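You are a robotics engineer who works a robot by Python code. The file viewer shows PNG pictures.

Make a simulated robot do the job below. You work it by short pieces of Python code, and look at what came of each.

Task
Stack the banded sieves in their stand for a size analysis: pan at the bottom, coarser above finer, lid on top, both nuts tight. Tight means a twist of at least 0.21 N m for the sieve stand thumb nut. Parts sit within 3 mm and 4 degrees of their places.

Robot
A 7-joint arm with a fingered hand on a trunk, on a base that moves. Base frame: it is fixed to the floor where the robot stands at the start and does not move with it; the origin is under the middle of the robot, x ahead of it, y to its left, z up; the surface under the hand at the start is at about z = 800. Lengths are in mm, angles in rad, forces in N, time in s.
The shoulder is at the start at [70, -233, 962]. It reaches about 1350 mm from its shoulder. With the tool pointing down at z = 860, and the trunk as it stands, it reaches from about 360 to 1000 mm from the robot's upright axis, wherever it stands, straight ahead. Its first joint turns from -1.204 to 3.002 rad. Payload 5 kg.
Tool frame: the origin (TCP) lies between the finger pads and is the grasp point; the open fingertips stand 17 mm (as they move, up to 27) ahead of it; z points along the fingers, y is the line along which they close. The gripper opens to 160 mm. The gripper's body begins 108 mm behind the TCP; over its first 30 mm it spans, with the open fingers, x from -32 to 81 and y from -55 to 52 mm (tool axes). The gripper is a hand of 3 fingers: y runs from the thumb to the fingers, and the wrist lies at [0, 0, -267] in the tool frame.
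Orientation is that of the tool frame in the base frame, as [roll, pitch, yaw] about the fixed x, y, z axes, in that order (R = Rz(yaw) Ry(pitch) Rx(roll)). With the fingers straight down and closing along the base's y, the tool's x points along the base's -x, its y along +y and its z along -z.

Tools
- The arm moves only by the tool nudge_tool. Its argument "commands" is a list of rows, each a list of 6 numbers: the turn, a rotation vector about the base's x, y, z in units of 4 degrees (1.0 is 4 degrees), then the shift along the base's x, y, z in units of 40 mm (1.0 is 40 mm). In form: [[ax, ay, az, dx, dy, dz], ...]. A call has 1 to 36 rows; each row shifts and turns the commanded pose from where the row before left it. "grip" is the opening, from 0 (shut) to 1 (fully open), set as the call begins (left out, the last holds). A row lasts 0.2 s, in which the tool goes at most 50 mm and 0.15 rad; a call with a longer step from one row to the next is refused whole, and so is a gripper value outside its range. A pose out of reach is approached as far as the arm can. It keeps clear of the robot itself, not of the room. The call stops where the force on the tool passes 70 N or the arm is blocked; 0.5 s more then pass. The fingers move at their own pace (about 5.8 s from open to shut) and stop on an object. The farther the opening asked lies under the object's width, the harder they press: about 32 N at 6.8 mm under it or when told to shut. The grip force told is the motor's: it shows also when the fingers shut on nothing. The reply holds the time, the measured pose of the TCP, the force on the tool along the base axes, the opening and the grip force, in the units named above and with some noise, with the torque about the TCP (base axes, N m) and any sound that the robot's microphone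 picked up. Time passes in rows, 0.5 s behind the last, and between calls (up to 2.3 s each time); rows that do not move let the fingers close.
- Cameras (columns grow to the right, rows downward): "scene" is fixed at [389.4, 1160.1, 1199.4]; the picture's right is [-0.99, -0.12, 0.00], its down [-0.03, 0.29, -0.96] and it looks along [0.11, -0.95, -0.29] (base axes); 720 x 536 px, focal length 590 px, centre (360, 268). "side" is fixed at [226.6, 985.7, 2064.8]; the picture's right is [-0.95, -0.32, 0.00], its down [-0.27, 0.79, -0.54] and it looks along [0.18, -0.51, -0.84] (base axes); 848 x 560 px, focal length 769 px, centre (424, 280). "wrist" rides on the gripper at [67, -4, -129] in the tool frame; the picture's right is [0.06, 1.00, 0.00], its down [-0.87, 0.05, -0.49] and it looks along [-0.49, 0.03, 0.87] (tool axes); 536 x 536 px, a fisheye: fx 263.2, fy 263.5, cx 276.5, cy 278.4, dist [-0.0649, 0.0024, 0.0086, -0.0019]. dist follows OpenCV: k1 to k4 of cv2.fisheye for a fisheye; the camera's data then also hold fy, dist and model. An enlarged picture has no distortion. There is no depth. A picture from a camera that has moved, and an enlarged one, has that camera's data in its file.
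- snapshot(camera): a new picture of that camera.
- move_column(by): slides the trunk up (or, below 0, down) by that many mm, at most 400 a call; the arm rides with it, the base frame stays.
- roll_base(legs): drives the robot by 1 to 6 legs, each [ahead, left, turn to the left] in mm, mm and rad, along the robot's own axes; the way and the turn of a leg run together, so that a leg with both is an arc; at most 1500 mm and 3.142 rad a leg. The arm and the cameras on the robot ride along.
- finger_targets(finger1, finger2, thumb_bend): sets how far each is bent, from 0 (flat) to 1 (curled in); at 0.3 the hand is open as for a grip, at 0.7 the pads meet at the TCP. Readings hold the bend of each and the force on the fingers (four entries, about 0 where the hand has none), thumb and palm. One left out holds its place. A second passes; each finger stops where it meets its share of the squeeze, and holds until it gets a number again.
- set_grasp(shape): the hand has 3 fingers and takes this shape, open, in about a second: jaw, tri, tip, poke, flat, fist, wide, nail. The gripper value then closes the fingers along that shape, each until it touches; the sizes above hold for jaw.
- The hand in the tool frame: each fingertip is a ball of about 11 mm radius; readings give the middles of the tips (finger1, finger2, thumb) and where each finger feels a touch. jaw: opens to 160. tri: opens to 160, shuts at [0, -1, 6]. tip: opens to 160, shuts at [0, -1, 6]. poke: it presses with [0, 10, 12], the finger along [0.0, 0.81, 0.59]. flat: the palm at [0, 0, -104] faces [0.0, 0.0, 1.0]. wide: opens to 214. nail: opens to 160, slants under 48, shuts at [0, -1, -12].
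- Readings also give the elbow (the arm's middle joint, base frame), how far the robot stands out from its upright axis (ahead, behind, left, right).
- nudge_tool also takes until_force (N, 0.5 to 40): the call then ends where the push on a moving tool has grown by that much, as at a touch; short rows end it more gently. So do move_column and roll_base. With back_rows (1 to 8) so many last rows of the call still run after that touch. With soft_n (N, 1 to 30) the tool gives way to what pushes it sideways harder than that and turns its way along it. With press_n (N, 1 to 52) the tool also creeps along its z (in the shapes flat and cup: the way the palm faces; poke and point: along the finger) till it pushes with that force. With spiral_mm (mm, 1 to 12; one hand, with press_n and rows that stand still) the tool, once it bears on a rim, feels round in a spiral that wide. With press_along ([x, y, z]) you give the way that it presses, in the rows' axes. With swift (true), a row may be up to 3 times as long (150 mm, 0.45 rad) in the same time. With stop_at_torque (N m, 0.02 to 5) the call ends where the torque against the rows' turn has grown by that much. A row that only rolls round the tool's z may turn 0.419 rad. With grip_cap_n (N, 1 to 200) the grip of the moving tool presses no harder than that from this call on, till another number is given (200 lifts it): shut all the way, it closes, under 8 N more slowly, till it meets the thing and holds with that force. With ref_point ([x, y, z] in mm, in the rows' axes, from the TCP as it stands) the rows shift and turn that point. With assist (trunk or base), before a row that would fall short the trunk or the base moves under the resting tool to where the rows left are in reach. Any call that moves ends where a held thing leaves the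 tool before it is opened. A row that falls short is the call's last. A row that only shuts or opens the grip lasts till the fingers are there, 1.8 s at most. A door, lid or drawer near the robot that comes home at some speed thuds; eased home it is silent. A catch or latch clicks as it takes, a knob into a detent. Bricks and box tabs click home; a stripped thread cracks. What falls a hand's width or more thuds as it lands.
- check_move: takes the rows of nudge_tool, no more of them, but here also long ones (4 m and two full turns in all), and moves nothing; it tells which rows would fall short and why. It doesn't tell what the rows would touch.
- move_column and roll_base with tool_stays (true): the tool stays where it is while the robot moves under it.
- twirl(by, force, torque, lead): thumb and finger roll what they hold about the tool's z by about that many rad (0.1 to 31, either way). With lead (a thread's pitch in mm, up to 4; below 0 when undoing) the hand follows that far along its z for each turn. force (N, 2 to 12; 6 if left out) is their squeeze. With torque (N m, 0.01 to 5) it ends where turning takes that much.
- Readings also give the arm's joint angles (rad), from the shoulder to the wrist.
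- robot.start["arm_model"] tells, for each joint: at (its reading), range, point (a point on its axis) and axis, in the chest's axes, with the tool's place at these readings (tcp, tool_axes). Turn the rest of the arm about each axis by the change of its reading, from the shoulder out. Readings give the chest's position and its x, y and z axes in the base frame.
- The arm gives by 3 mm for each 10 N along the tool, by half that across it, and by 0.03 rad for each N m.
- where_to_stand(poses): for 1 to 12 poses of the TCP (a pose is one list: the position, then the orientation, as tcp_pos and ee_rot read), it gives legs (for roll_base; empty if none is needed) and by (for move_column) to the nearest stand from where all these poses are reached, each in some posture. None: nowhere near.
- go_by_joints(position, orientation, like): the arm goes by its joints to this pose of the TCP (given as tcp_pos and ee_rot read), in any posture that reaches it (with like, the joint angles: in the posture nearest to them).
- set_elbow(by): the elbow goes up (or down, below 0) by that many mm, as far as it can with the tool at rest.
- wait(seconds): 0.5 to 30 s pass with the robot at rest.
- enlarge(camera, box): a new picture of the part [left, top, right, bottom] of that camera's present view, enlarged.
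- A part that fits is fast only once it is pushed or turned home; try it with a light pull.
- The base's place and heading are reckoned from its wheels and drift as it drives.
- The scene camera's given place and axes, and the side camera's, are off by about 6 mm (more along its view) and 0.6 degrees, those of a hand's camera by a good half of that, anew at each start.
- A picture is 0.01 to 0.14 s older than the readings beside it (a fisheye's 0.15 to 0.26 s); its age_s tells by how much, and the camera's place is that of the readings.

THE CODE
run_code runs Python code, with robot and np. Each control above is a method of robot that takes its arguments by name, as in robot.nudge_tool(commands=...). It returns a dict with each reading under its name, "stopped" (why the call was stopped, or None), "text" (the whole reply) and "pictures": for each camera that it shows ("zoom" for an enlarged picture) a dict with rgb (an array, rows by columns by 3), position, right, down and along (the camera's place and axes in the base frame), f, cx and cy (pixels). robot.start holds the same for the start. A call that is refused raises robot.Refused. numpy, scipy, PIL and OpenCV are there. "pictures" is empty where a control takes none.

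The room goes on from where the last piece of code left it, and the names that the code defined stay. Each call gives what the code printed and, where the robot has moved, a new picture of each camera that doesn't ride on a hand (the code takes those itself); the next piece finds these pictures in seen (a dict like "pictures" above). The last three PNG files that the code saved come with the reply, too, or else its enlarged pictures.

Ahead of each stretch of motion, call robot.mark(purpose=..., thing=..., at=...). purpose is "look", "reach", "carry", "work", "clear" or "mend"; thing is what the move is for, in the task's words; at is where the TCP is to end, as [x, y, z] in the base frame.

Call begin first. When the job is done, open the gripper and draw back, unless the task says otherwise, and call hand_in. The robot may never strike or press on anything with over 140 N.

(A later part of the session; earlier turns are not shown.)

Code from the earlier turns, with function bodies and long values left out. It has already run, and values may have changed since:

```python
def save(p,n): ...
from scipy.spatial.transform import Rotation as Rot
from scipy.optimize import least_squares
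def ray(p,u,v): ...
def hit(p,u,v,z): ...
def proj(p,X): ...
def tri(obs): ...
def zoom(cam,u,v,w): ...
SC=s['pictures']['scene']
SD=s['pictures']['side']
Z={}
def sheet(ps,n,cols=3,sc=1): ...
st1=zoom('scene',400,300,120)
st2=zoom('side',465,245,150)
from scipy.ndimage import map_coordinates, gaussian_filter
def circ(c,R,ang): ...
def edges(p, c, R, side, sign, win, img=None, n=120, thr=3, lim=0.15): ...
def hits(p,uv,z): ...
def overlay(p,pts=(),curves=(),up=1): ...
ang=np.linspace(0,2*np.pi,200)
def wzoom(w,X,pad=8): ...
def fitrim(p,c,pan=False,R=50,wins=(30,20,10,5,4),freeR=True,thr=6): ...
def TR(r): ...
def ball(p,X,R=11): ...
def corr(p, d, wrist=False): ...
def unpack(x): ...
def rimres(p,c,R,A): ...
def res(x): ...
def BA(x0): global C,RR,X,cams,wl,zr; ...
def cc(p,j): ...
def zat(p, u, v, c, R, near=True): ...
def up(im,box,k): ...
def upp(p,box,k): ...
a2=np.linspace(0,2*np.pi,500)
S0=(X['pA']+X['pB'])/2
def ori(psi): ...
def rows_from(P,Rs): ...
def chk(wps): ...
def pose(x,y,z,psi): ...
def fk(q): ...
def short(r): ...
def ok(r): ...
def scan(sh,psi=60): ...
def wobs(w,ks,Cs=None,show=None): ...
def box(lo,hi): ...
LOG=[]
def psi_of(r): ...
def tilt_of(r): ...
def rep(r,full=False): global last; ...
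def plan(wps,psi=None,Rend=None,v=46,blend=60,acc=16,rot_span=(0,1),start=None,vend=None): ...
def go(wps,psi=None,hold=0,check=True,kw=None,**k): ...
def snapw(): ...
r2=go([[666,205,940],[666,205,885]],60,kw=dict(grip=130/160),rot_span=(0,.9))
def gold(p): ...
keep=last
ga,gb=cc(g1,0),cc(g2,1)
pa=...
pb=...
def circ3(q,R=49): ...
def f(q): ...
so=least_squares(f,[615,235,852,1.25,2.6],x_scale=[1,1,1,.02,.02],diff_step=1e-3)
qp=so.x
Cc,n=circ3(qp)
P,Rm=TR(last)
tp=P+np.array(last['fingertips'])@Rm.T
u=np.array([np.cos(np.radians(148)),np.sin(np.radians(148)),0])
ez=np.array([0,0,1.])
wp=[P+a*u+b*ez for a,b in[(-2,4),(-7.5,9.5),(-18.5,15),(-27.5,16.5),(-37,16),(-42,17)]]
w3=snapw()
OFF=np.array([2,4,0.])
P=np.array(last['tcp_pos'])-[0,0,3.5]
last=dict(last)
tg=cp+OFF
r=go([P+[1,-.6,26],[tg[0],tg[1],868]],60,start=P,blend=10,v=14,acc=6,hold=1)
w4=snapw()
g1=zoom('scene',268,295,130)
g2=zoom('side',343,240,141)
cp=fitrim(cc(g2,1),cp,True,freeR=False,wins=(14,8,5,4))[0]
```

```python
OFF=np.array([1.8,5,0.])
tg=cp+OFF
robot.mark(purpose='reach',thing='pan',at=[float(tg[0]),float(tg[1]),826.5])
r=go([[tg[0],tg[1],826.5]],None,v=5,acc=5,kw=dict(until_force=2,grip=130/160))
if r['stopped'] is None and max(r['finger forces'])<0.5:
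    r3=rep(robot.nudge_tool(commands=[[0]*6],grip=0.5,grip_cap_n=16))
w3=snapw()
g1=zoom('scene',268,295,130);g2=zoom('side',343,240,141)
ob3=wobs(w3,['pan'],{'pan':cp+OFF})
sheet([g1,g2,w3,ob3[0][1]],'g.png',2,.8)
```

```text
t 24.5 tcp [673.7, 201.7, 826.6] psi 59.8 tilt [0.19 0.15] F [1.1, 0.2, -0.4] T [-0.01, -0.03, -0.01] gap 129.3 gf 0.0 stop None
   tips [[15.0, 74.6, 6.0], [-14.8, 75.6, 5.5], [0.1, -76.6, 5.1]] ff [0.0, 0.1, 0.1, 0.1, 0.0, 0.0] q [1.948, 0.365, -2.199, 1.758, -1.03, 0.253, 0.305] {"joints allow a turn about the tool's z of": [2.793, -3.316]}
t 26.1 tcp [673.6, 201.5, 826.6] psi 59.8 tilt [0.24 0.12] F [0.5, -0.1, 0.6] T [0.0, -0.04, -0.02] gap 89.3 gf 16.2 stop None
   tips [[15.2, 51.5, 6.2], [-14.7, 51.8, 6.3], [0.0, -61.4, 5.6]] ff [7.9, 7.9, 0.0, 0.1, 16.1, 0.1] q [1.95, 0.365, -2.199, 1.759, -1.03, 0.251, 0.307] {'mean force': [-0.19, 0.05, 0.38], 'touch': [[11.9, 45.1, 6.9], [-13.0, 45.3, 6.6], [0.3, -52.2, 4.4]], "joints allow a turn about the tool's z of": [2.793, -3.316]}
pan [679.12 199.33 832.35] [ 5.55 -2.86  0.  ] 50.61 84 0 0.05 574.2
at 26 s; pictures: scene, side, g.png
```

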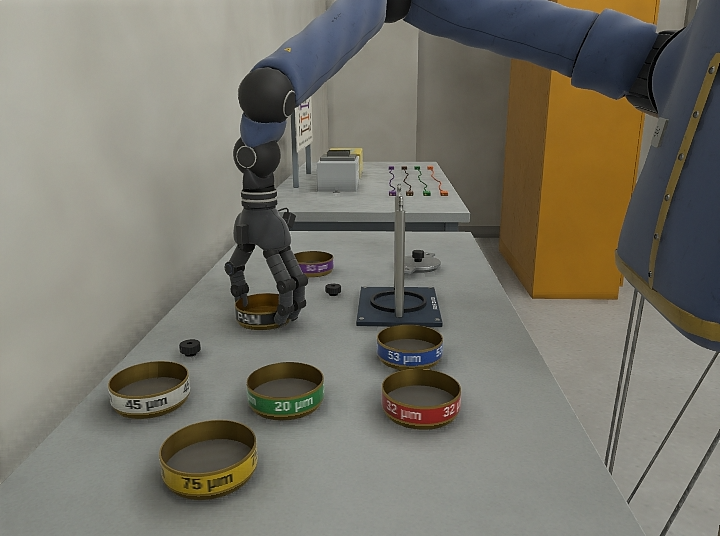

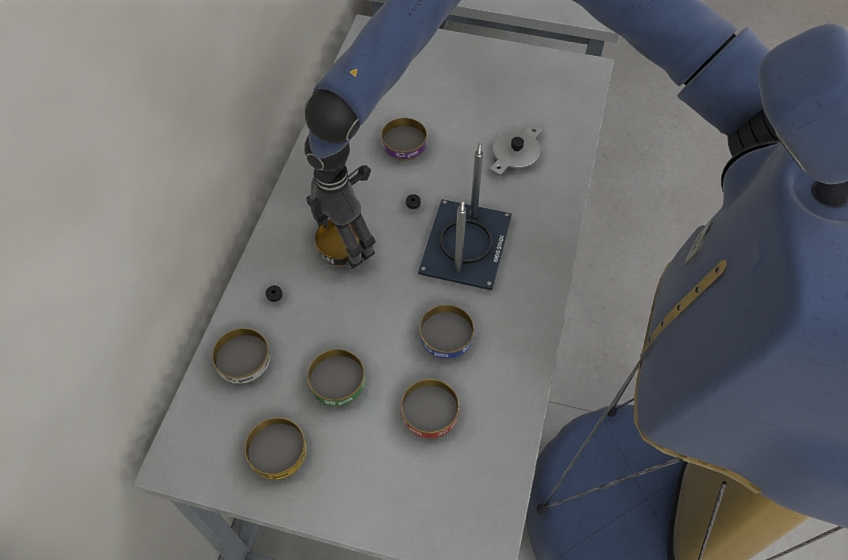

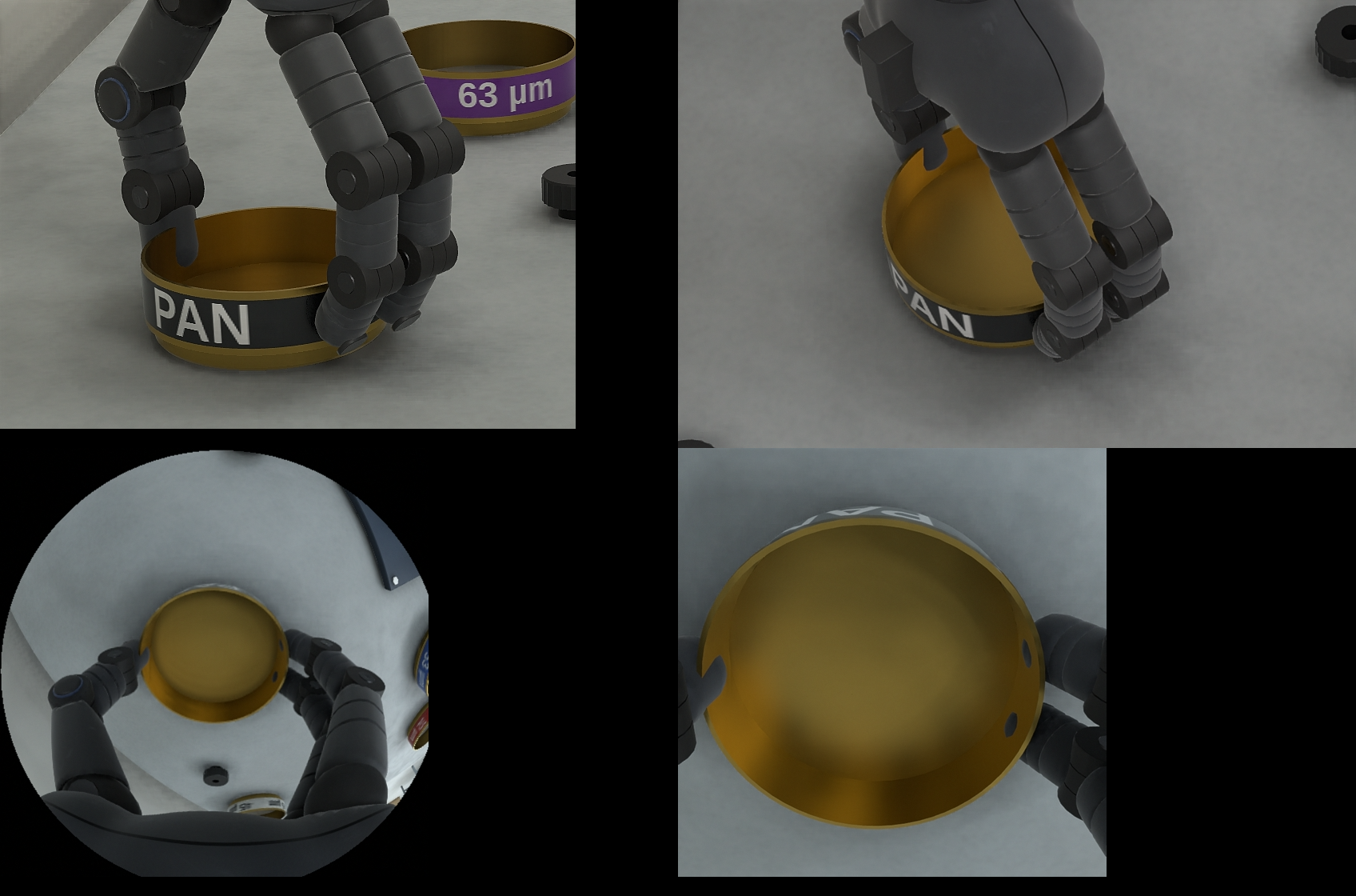

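```python
def yd(psi): return ori(psi).as_matrix()[:,1]
tg=np.r_[S0[:2],0]+OFF+5.8*yd(60)
robot.mark(purpose='carry',thing='pan',at=[float(tg[0]),float(tg[1]),837.])
P=np.array(last['tcp_pos'])
r=go([P+[0,0,70],[590,165,1085],[tg[0],tg[1],1075]],60,blend=70,acc=12,hold=3)
def fit3d(views,c0,pan=False,wins=(25,12,6,4,3),R=50.,n0=(0,0)):
    # rim circle with tilt, from corrected views
    q=np.r_[c0,n0].astype(float);PTS=None
    def loc(p,q):
        M=Rot.from_rotvec([-q[4],q[3],0]).as_matrix();d=dict(p);gold(p);d['_g']=p['_g']
        for k in('right','down','along'):d[k]=M.T@p[k]
        d['position']=M.T@(p['position']-q[:3]);return d
    O=np.zeros(3)
    for win in wins:
        PTS=[(edges(loc(p,q),O,R,'far',-1,win,thr=6),np.zeros((0,2)) if pan else edges(loc(p,q),O,R-1.8,'near',1,win,thr=6,lim=.3)) for p in views]
        f=lambda q:np.concatenate([np.r_[rimres(loc(p,q),O,R,A),rimres(loc(p,q),O,R-1.8,B)] for p,(A,B) in zip(views,PTS)]+[q[3:]/.03])
        q=least_squares(f,q,loss='cauchy',f_scale=max(.5,win/6),x_scale=[1,1,1,.02,.02]).x
    return q,PTS,np.median(abs(f(q)))
def look_at(X,w0=120,w1=141):
    return [cc(zoom(n,*proj(cc(p,j),X)[0],w),j) for j,(n,p,w) in enumerate((('scene',SC,w0),('side',SD,w1)))]
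def held(pan=False,dy=-5.8,dz=5.8,name='g.png',extra=()):
    P,Rm=TR(last);c0=P+Rm@[0,dy,-dz]-OFF
    V=look_at(c0-[0,0,15]);q,PTS,e=fit3d(V,c0,pan)
    w=snapw();p=cc(wzoom(cc(w,2),circ(c0+OFF,56,ang),3),2);qw,PW,ew=fit3d([p],c0+OFF,pan)
    print('held rim',q[:3],'tilt',np.degrees(q[3:]),'err',round(e,2),[len(a)+len(b) for a,b in PTS],'tcp-rim',P-q[:3]);print('   wrist: in tool',Rm.T@(qw[:3]-P),'tilt',np.degrees(qw[3:]),'robot-world',qw[:3]-q[:3],round(ew,2))
    sheet([overlay(v,pp) for v,pp in zip(V+[p],PTS+PW)]+[w],name,2,.8)
    return q,qw
q,qw=held(True)
```

```text
t 29.4 tcp [438.5, 114.4, 1073.7] psi 60.3 tilt [-0.2   0.18] F [-0.2, 0.0, -0.7] T [0.0, 0.01, 0.02] gap 89.1 gf 16.2 stop None
   tips [[15.2, 51.5, 6.2], [-14.7, 51.8, 6.3], [0.0, -61.4, 5.6]] ff [8.0, 8.0, 0.1, 0.0, 16.3, 0.0] q [2.395, 0.681, -2.023, 2.33, -1.211, 0.52, 0.543] {'mean force': [0.08, -0.26, -1.77], 'touch': [[11.9, 45.4, 7.0], [-12.2, 45.1, 6.6], [0.4, -52.5, 5.5]], "joints allow a turn about the tool's z of": [2.443, -3.491]}
held rim [ 440.82  108.37 1080.34] tilt [0.39 0.15] err 0.23 [44, 29] tcp-rim [-2.32  6.03 -6.64]
   wrist: in tool [-0.79 -4.65 -6.63] tilt [0.8  0.59] robot-world [ 2.13  4.39 -0.03] 0.21
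at 29 s; pictures: scene, side, g.png
```

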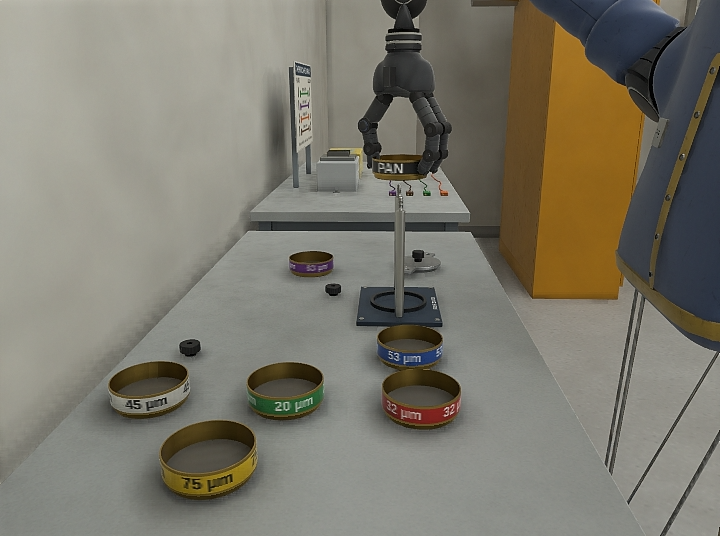

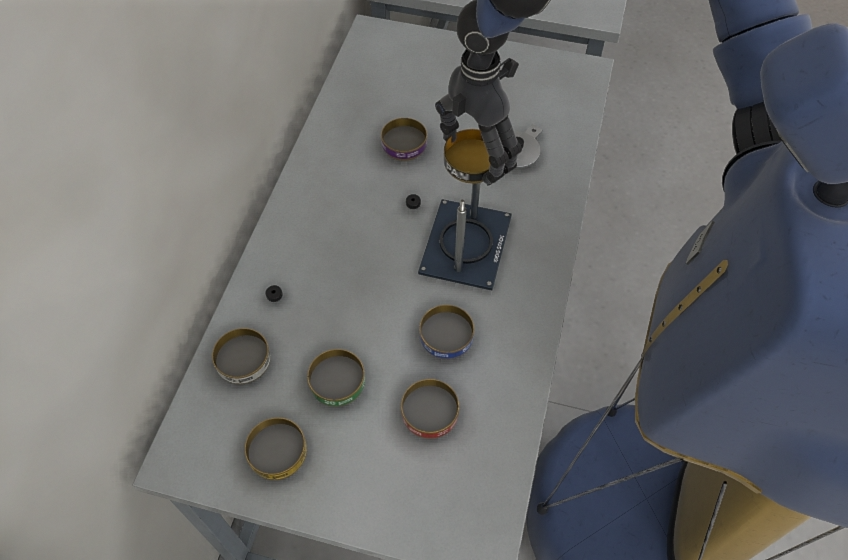

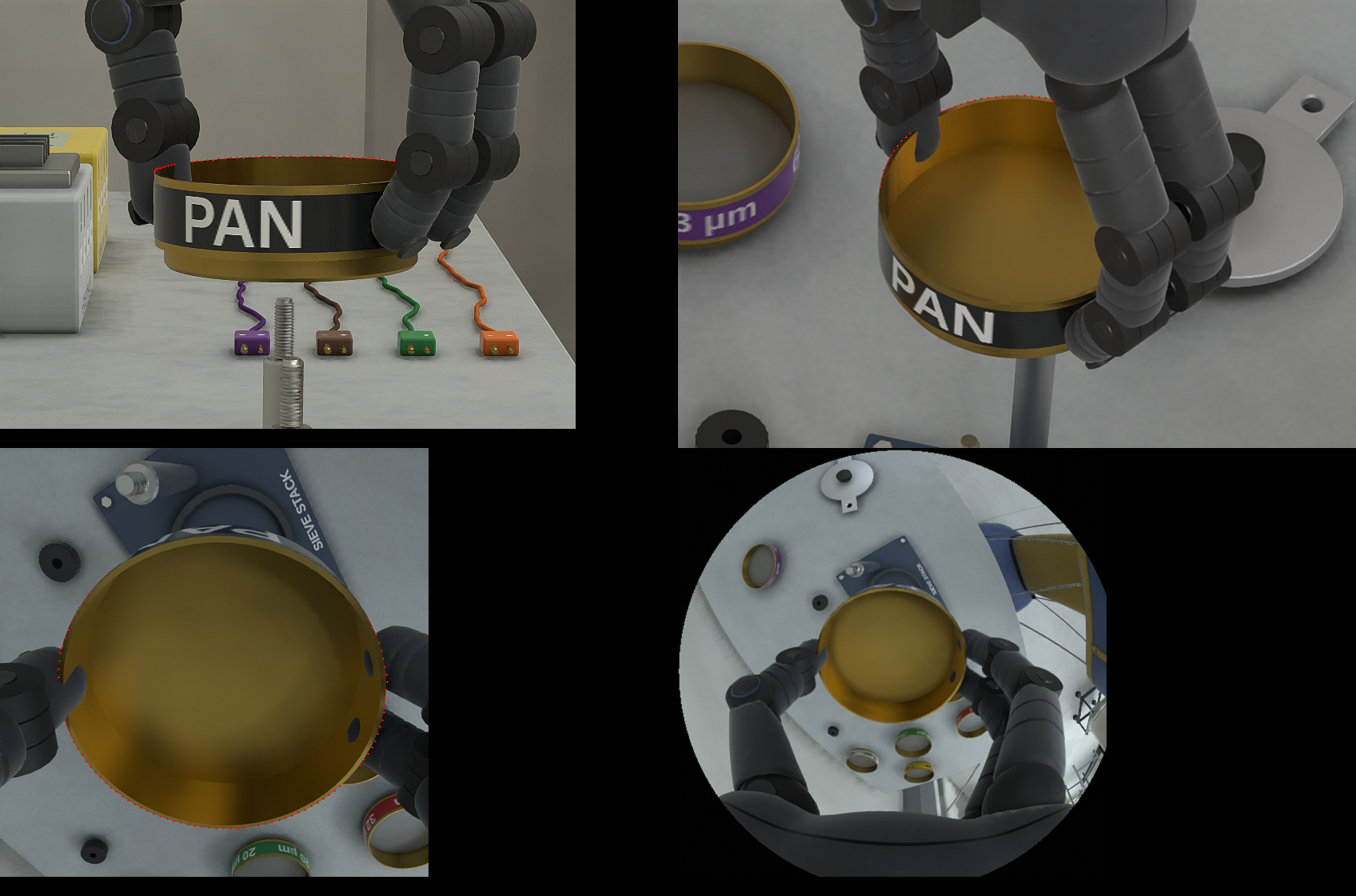

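```python
P=np.array(last['tcp_pos']);tg=P+np.r_[S0[:2],855]-q[:3]
r=go([tg],None,v=10,acc=10,kw=dict(until_force=3))
q,qw=held(True,-4.7,6.6)
```

```text
t 38.8 tcp [439.3, 112.6, 848.9] psi 60.3 tilt [-0.2   0.18] F [1.0, -0.2, -1.8] T [-0.01, 0.03, 0.01] gap 89.1 gf 16.0 stop None
   tips [[15.2, 51.5, 6.2], [-14.7, 51.8, 6.3], [0.0, -61.4, 5.6]] ff [7.9, 8.0, 0.0, 0.0, 16.3, 0.0] q [2.053, 0.634, -2.189, 2.354, -1.082, 0.063, 0.56] {'touch': [[12.3, 45.1, 6.9], [-11.8, 45.4, 6.4], [0.2, -52.1, 4.4]], "joints allow a turn about the tool's z of": [2.443, -3.491]}
held rim [441.63 103.79 855.29] tilt [0.66 0.29] err 0.3 [38, 22] tcp-rim [-2.33  8.81 -6.39]
   wrist: in tool [-0.01 -5.37 -8.09] tilt [0.86 0.05] robot-world [2.37 6.14 1.68] 0.23
at 39 s; pictures: scene, side, g.png
```

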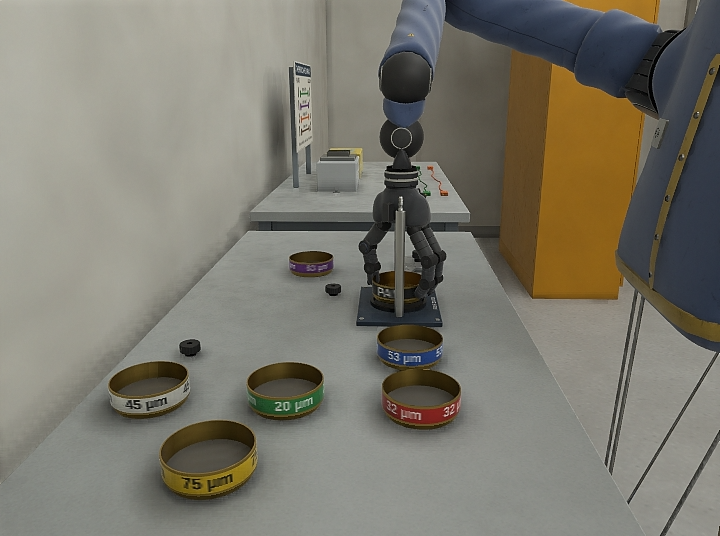

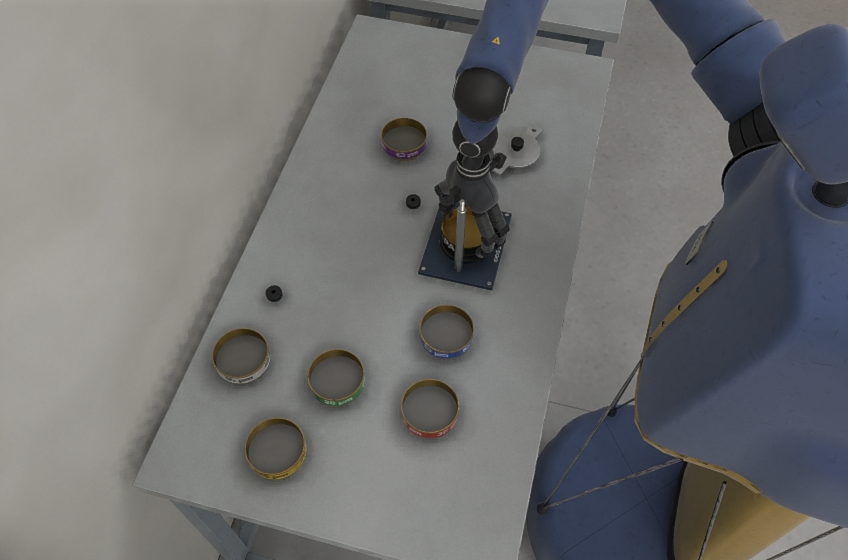

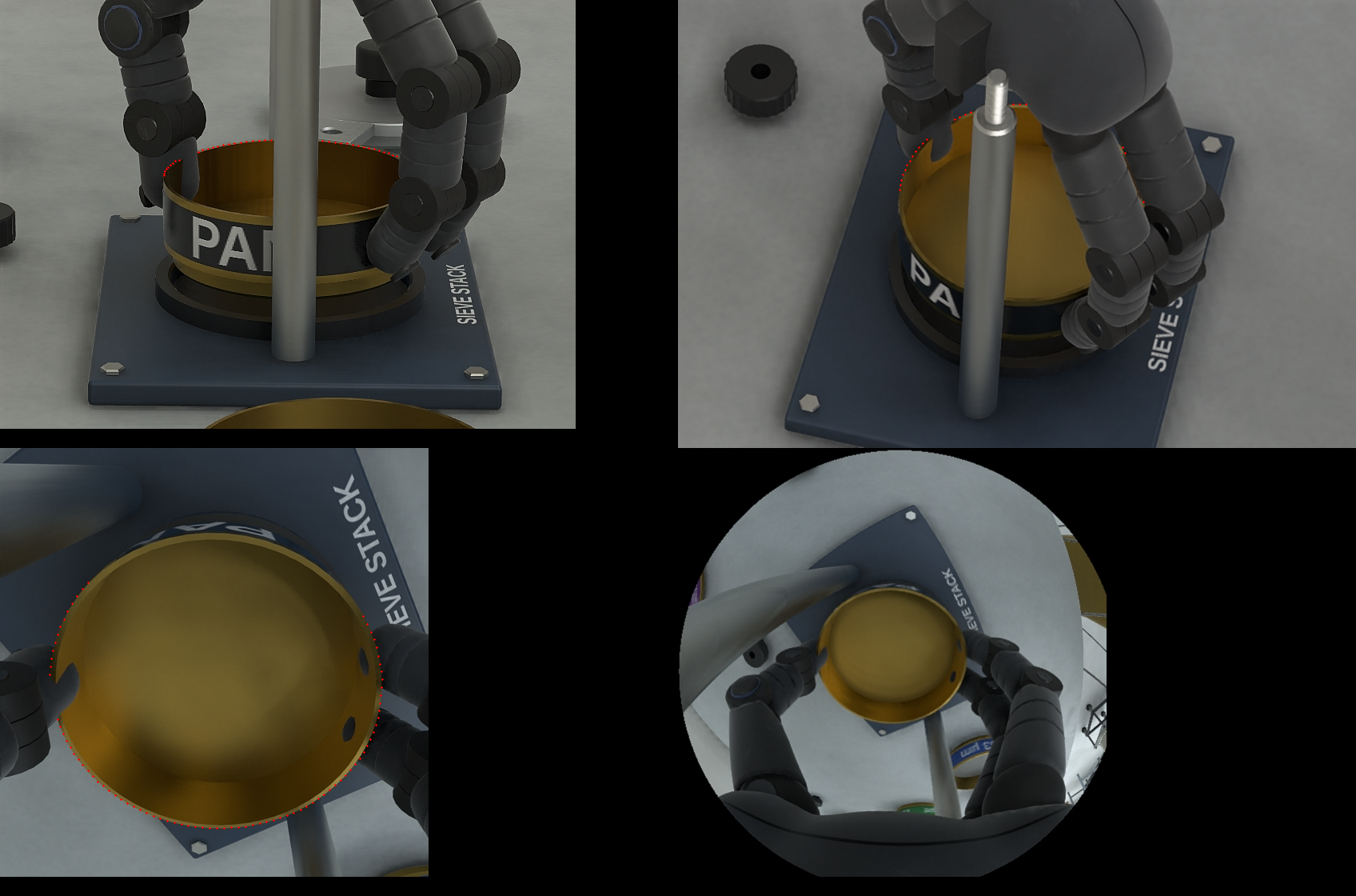

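```python
def chroma(p):
    if '_c' not in p:
        a=gaussian_filter(np.asarray(p['rgb']).astype(float),(.7,.7,0));p['_c']=a
    return p['_c']
def cedges(p,c,R,side,win,n=120,thr=3,lim=.25,lum=0.15):
    a=chroma(p)
    an=np.linspace(0,2*np.pi,n,endpoint=False);X=circ(c,R,an)
    nr=(X-np.array(c))/R; v=np.array(p['position'])-X; v/=np.linalg.norm(v,axis=1)[:,None];dt=(nr*v).sum(1)
    m={'far':dt<-.03,'near':dt>lim,'all':dt<9}[side];X=X[m];an=an[m]
    if len(X)==0: return np.zeros((0,2))
    u=proj(p,X);t=proj(p,circ(c,R,an+1e-3))-u;t/=np.linalg.norm(t,axis=1)[:,None];nn=np.stack([t[:,1],-t[:,0]],1)
    ss=np.arange(-win,win+.01,0.25);out=[];H,W=a.shape[:2]
    for ui,ni in zip(u,nn):
        P=ui+ss[:,None]*ni
        if P.min()<1 or P[:,0].max()>W-2 or P[:,1].max()>H-2: continue
        col=np.stack([map_coordinates(a[...,k],[P[:,1]-.5,P[:,0]-.5],order=1) for k in range(3)],1)
        g=np.gradient(col,.25,axis=0);l=g.mean(1,keepdims=True);g=np.linalg.norm(g-l+lum*l,axis=1)
        g=np.convolve(g,np.ones(5)/5,'same');i=g.argmax()
        if g[i]>thr and 2<i<len(ss)-3: out.append(P[i])
    return np.array(out).reshape(-1,2)
def loc(p,q):
    M=Rot.from_rotvec([-q[4],q[3],0]).as_matrix();gold(p);chroma(p);d=dict(p)
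    for k in('right','down','along'):d[k]=M.T@p[k]
    d['position']=M.T@(p['position']-q[:3]);return d
O=np.zeros(3)
# calibrate label heights on the table sieves
for k in ['20','32','45','53','75']:
    o=[]
    for j in(0,1):
        p=cc(Z[k][j],j)
        for h in(3,23):
            A=cedges(p,C[k]-[0,0,h],50,'near',3);o.append(least_squares(lambda x:rimres(p,C[k]-[0,0,x[0]],50,A),[h],loss='cauchy').x[0])
    print(k,np.array(o))
LH=(3.1,23.1)
def fit3(views,c0,pan=False,wins=(12,7,4,3,2.5),n0=(0,0),stacked=False):
    q=np.r_[c0,n0].astype(float)
    for win in wins:
        F=[]
        for p in views:
            l=loc(p,q);fs=[(O,50,edges(l,O,50,'far',-1,win,thr=6))]
            if not pan: fs.append((O,48.2,edges(l,O,48.2,'near',1,win,thr=6,lim=.3)))
            if win<8:
                for h in LH: c=np.array([0,0,-h]);fs.append((c,50,cedges(l,c,50,'near',min(win,3.5))))
            F.append(fs)
        f=lambda q:np.concatenate([rimres(loc(p,q),c,R,A) for p,fs in zip(views,F) for c,R,A in fs]+[q[3:]/.03])
        q=least_squares(f,q,loss='cauchy',f_scale=max(.5,win/6),x_scale=[1,1,1,.02,.02]).x
    return q,[[A for c,R,A in fs] for fs in F],np.median(abs(f(q)))
V=look_at(q[:3]-[0,0,15]);q2,PTS,e=fit3(V,q[:3],True);print(q2[:3],np.degrees(q2[3:]),e)
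# ring
rv=[cc(st1,0),cc(st2,1)];x=np.r_[S0[:2],816.5,53,47]
for win in(4,3,2):
    F=[(p,i,cedges(p,x[:3],x[3+i],sd,win,thr=1.2,lim=.1)) for p in rv for i,sd in((0,'far'),(1,'near'))]
    x=least_squares(lambda x:np.concatenate([rimres(p,x[:3],x[3+i],A) for p,i,A in F]),x,loss='cauchy',f_scale=.5).x
print('ring',x,[len(a[2]) for a in F])
sheet([overlay(v,pp) for v,pp in zip(V,PTS)],'g.png',2)
```

```text
20 [ 3.11 23.09  3.72 23.51]
32 [ 3.11 23.08  3.61 23.93]
45 [ 2.94 23.01  3.23 23.47]
53 [ 2.99 23.01  3.47 23.61]
75 [ 3.24 23.28  3.53 24.44]
[441.77 103.52 854.57] [0.73 1.02] 0.3184729102174787
ring [441.26 106.84 816.35  53.05  47.95] [55, 44, 53, 44]
at 39 s; pictures: g.png
```

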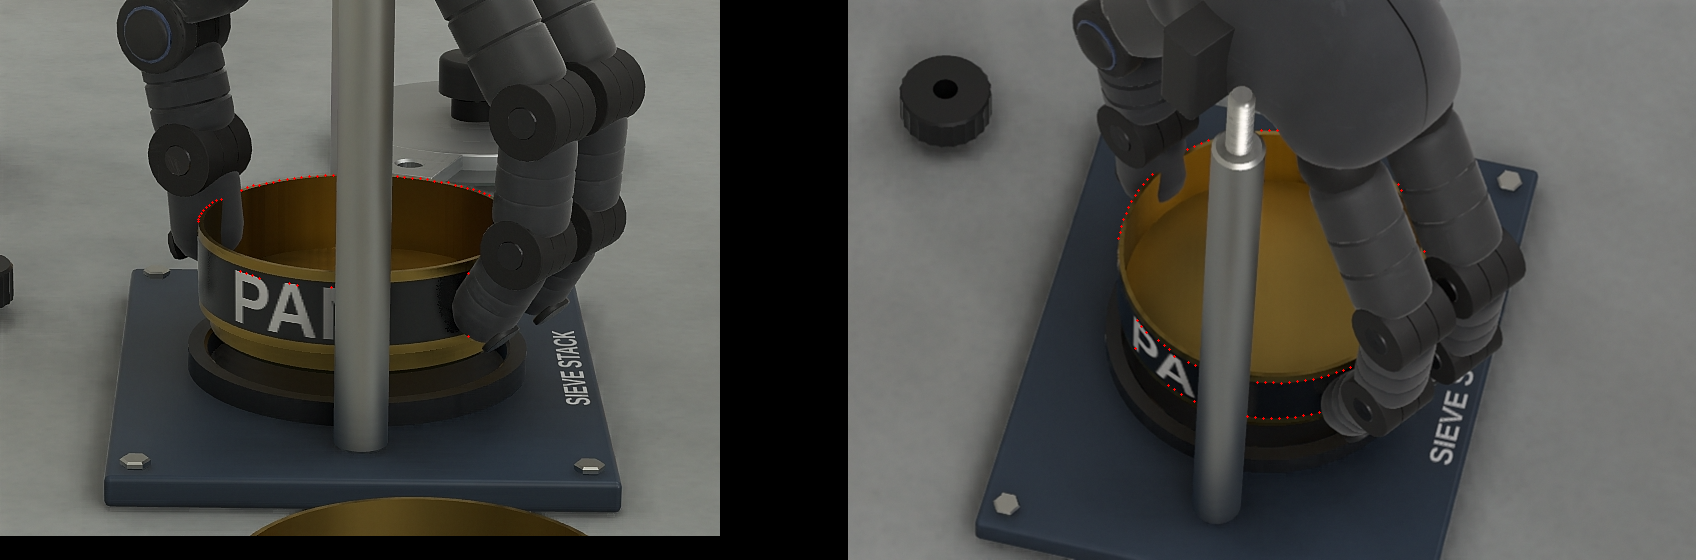

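```python
import functools
cedges.__defaults__=(120,1.5,.25,0.15)
q2,PTS,e=fit3(V,q[:3],True);print(q2[:3],np.degrees(q2[3:]),e)
def mm(rows): return [[0,0,0]+[float(v)/40 for v in r] for r in rows]
d=S0[:2]-(q2[:2]-30*q2[3:]);print(d)
r=rep(robot.nudge_tool(commands=mm([[d[0]*.6,d[1]*.6,-1],[d[0]*.4,d[1]*.4,-1.5]]+[[0,0,-1.5]]*9),until_force=3))
V=look_at(np.r_[S0[:2],828]);q2,PTS,e=fit3(V,np.r_[S0[:2],last['tcp_pos'][2]+6],True);print(q2[:3],np.degrees(q2[3:]),e)
sheet([overlay(v,pp) for v,pp in zip(V,PTS)],'g.png',2)
```

```text
[441.78 103.53 854.58] [0.75 1.01] 0.3074435224681051
[-0.15  3.82]
t 40.9 tcp [438.9, 116.3, 843.4] psi 60.4 tilt [-0.33  0.19] F [0.6, -0.5, -1.6] T [0.0, 0.01, -0.06] gap 88.8 gf 15.8 stop stopped in row 8: the force on the tool changed by as much as was asked; the commanded pose now lies on the row's line, as far along as the tool got
   tips [[15.1, 52.3, 7.8], [-14.7, 51.8, 6.3], [0.0, -61.4, 5.6]] ff [8.2, 8.0, 0.0, 0.0, 16.1, 0.1] q [2.037, 0.623, -2.185, 2.349, -1.08, 0.049, 0.565] {'touch': [[12.3, 44.4, 7.0], [-12.6, 44.9, 6.3], [-0.1, -52.8, 5.1]], "joints allow a turn about the tool's z of": [2.443, -3.491], 'stopped in row 8': "the force on the tool changed by as much as was asked; the commanded pose now lies on the row's line, as far along as the tool got"}
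[441.57 108.37 847.82] [0.57 0.65] 0.4327368304621312
at 41 s; pictures: scene, side, g.png
```

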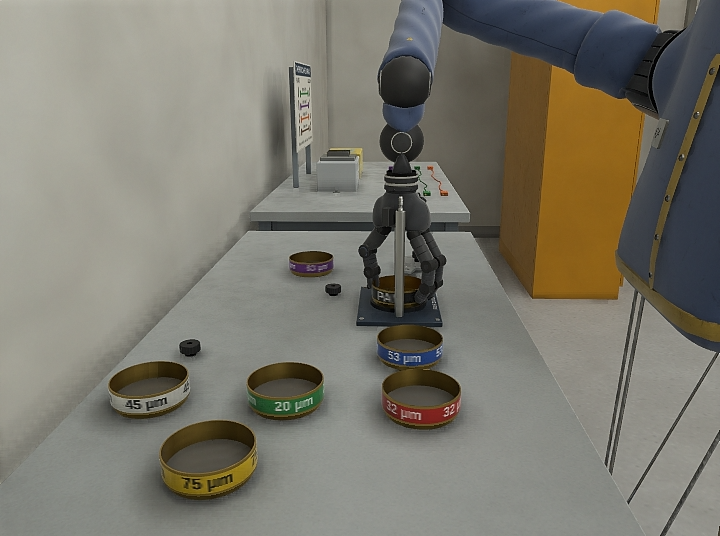

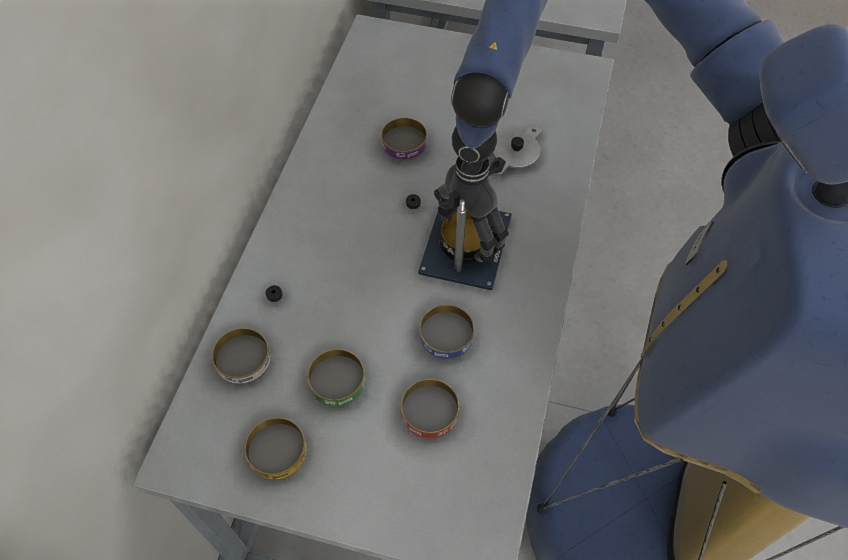

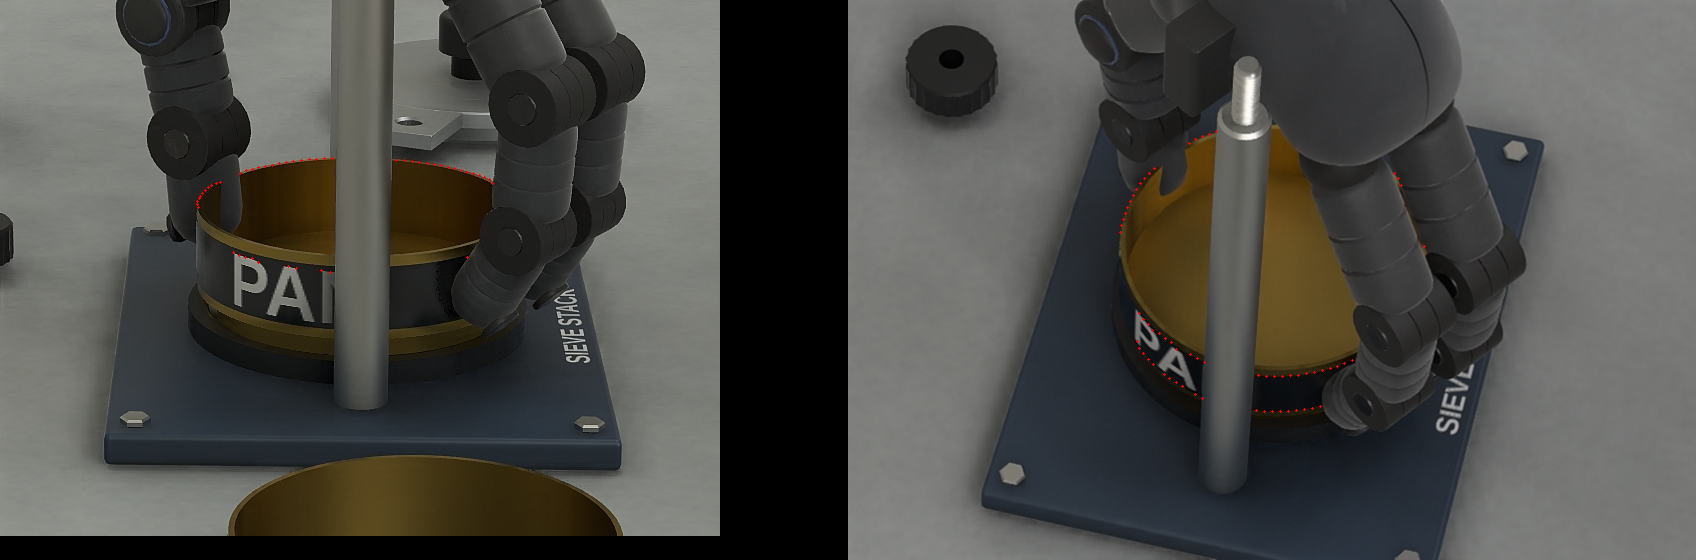

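```python
def fit3(views,c0,pan=False,wins=(14,11,9,7,5,4,3),n0=(0,0)):
    q=np.r_[c0,n0].astype(float)
    for win in wins:
        F=[]
        for j,p in enumerate(views):
            l=loc(p,q);fs=[(O,50,edges(l,O,50,'far',-1,win,thr=6))]
            if not pan: fs.append((O,48.2,edges(l,O,48.2,'near',1,win,thr=6,lim=.3)))
            if win<12:
                for h in ((3.08,23.08),(3.5,23.7))[j]: c=np.array([0,0,-h]);fs.append((c,50,cedges(l,c,50,'near',win if j==0 else min(win,3.5),lum=0.02)))
            F.append(fs)
        f=lambda q:np.concatenate([rimres(loc(p,q),c,R,A) for p,fs in zip(views,F) for c,R,A in fs]+[q[3:]/.03])
        q=least_squares(f,q,loss='cauchy',f_scale=max(.5,win/4),x_scale=[1,1,1,.02,.02]).x
    return q,[[A for c,R,A in fs] for fs in F],np.median(abs(f(q)))
Vp=[cc(Z['pan'][j],j) for j in(0,1)]
qq,PP,e=fit3(Vp,C['pan'],True);print('pan on table',qq[:3],np.degrees(qq[3:]),e)
for j in(0,1):
  for h in(2,24):
    A=cedges(Vp[j],C['pan']-[0,0,h],50,'near',3,lum=0.02);print(j,least_squares(lambda x:rimres(Vp[j],C['pan']-[0,0,x[0]],50,A),[h],loss='cauchy').x[0],len(A))
q2,PTS,e=fit3(V,q2[:3],True);print(q2[:3],np.degrees(q2[3:]),e)
sheet([overlay(v,pp) for v,pp in zip(V+Vp,PTS+PP)],'g.png',2)
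```

```text
pan on table [666.1  202.08 832.44] [-0.   -0.22] 0.2234242391506927
0 2.7425033638067613 5
0 23.33281519001006 4
1 3.4301737779976893 8
1 23.689769916942588 41
[440.91 112.39 849.96] [ 0.27 -0.49] 0.2477841091229407
at 41 s; pictures: g.png
```

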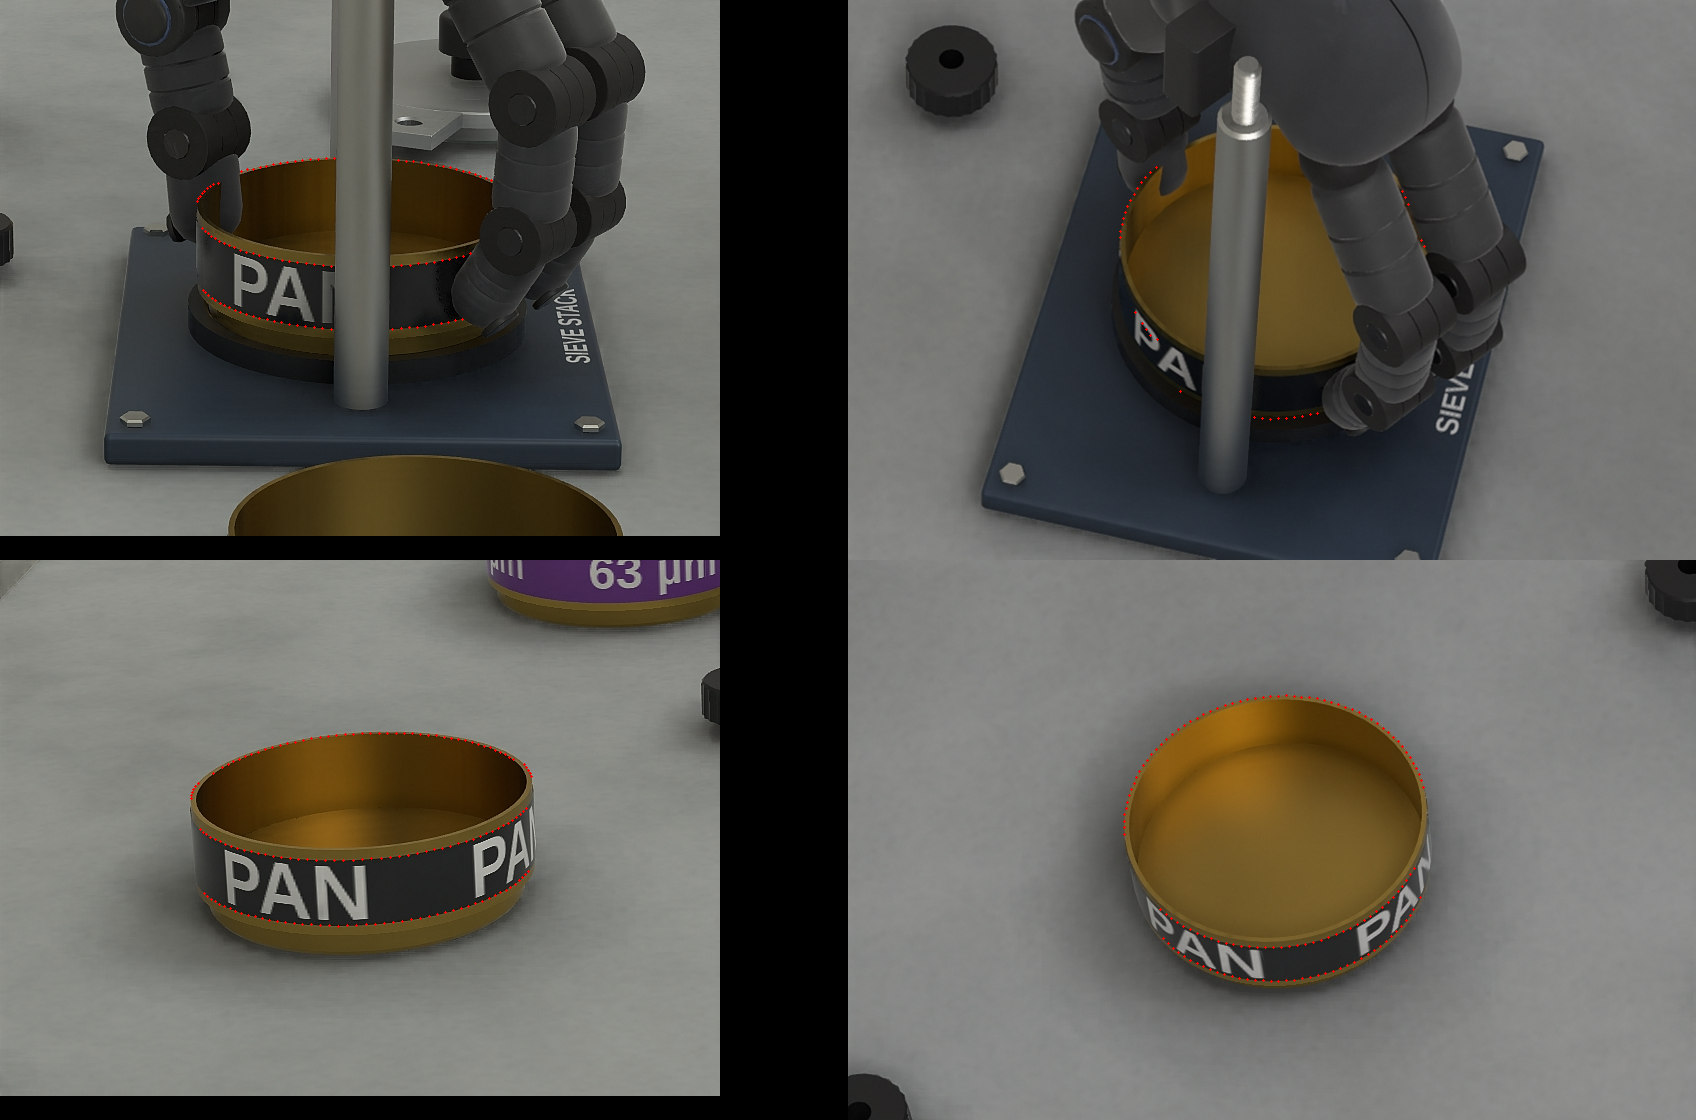

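```python
def fit3(views,c0,pan=False,wins=(14,11,9,7,5,4,3),n0=(0,0),cap=3.5):
    q=np.r_[c0,n0].astype(float)
    for win in wins:
        F=[]
        for j,p in enumerate(views):
            l=loc(p,q);fs=[(O,50,edges(l,O,50,'far',-1,win,thr=6))]
            if not pan: fs.append((O,48.2,edges(l,O,48.2,'near',1,win,thr=6,lim=.3)))
            if win<12:
                for h in ((3.08,23.08),(3.5,23.7))[j]: c=np.array([0,0,-h]);fs.append((c,50,cedges(l,c,50,'near',win if j==0 else min(win,cap),lum=0.02)))
            F.append(fs)
        def f(q):
            L=[loc(p,q) for p in views]
            return np.concatenate([rimres(l,c,R,A) for l,fs in zip(L,F) for c,R,A in fs]+[q[3:]/.03])
        q=least_squares(f,q,loss='cauchy',f_scale=max(.5,win/4),x_scale=[1,1,1,.02,.02],max_nfev=15).x
    return q,[[A for c,R,A in fs] for fs in F],int((abs(f(q))<.8).sum())
def fitm(V,c0,pan=False):
    q,PTS,n=fit3(V,c0,pan);res_=[(n,q,PTS)]
    d=q[:3]-V[0]['position'];d/=np.linalg.norm(d)
    for t in(-6,-4,-2,2,4,6):
        a,b,n=fit3(V,q[:3]+t*d,pan,wins=(5,4,3),n0=q[3:],cap=4);res_.append((n,a,b))
    res_.sort(key=lambda x:-x[0]);n,q,PTS=res_[0]
    print('rim',q[:3],'tilt',np.degrees(q[3:]),'alts',[(a[0],round(float(a[1][1]),1)) for a in res_])
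    return q,PTS
q2,PTS=fitm(V,[441,108,849],True)
sheet([overlay(v,pp) for v,pp in zip(V,PTS)],'g.png',2)
```

```text
rim [441.25 108.81 848.75] tilt [ 0.26 -0.37] alts [(161, 108.8), (160, 108.8), (159, 108.8), (121, 112.4), (121, 112.4), (116, 117.3), (116, 117.3)]
at 41 s; pictures: g.png
```

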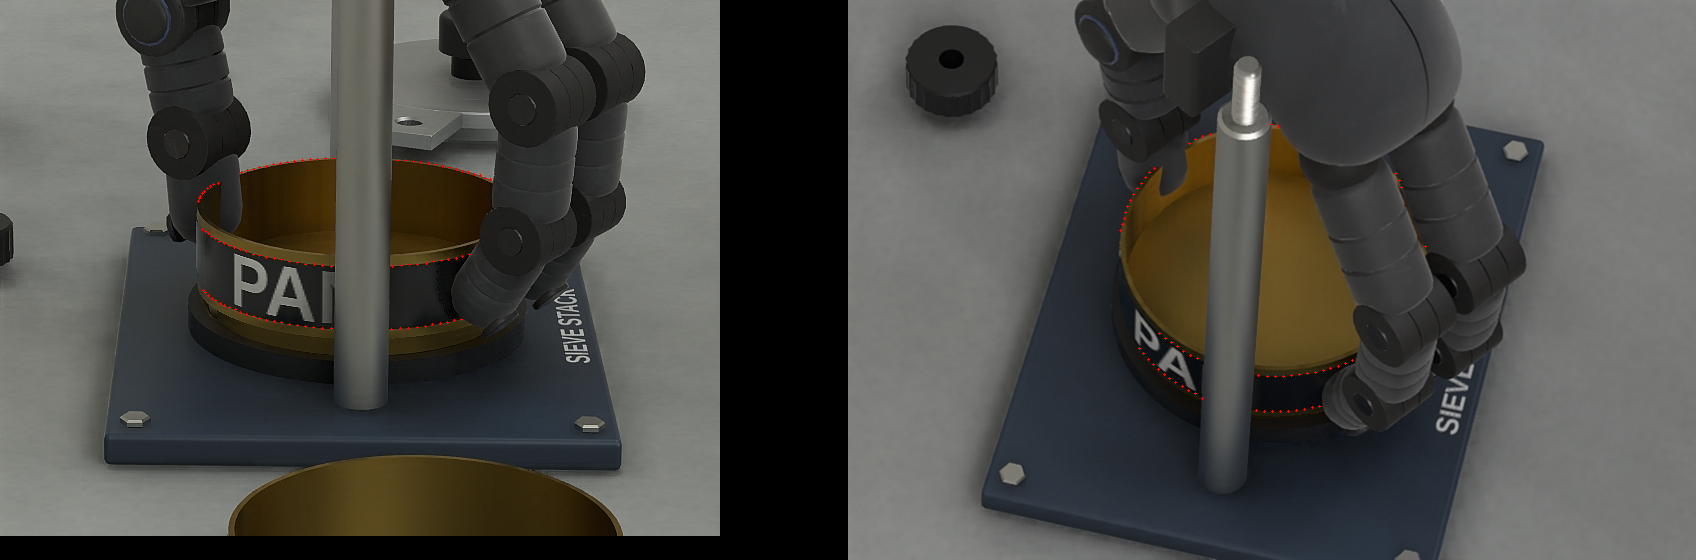

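```python
d=S0[:2]-(q2[:2]-30*q2[3:]);print(d)
r=rep(robot.nudge_tool(commands=mm([[d[0]*.6,d[1]*.6,0],[d[0]*.4,d[1]*.4,-1]]+[[0,0,-1.3]]*7),until_force=3))
V=look_at(np.r_[S0[:2],828]);q2,PTS=fitm(V,np.r_[S0[:2],last['tcp_pos'][2]+5.5],True)
sheet([overlay(v,pp) for v,pp in zip(V,PTS)],'g.png',2)
```

```text
[ 0.12 -2.19]
t 43.0 tcp [438.6, 117.1, 837.0] psi 60.3 tilt [-0.38  0.22] F [-0.2, 0.3, -1.1] T [-0.04, 0.0, 0.02] gap 88.8 gf 15.9 stop stopped in row 8: the force on the tool changed by as much as was asked; the commanded pose now lies on the row's line, as far along as the tool got
   tips [[15.1, 52.3, 7.8], [-14.7, 51.8, 6.3], [0.0, -61.4, 5.6]] ff [8.5, 8.1, 0.0, 0.0, 16.7, 0.0] q [2.025, 0.623, -2.189, 2.347, -1.08, 0.035, 0.564] {'touch': [[12.7, 44.5, 7.3], [-12.3, 45.1, 5.6], [0.0, -51.2, 5.1]], "joints allow a turn about the tool's z of": [2.443, -3.491], 'stopped in row 8': "the force on the tool changed by as much as was asked; the commanded pose now lies on the row's line, as far along as the tool got"}
rim [441.23 107.8  842.82] tilt [ 0.15 -0.04] alts [(159, 107.8), (158, 107.8), (158, 107.8), (124, 113.2), (124, 104.9), (122, 109.9), (122, 104.8)]
at 43 s; pictures: scene, side, g.png
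```

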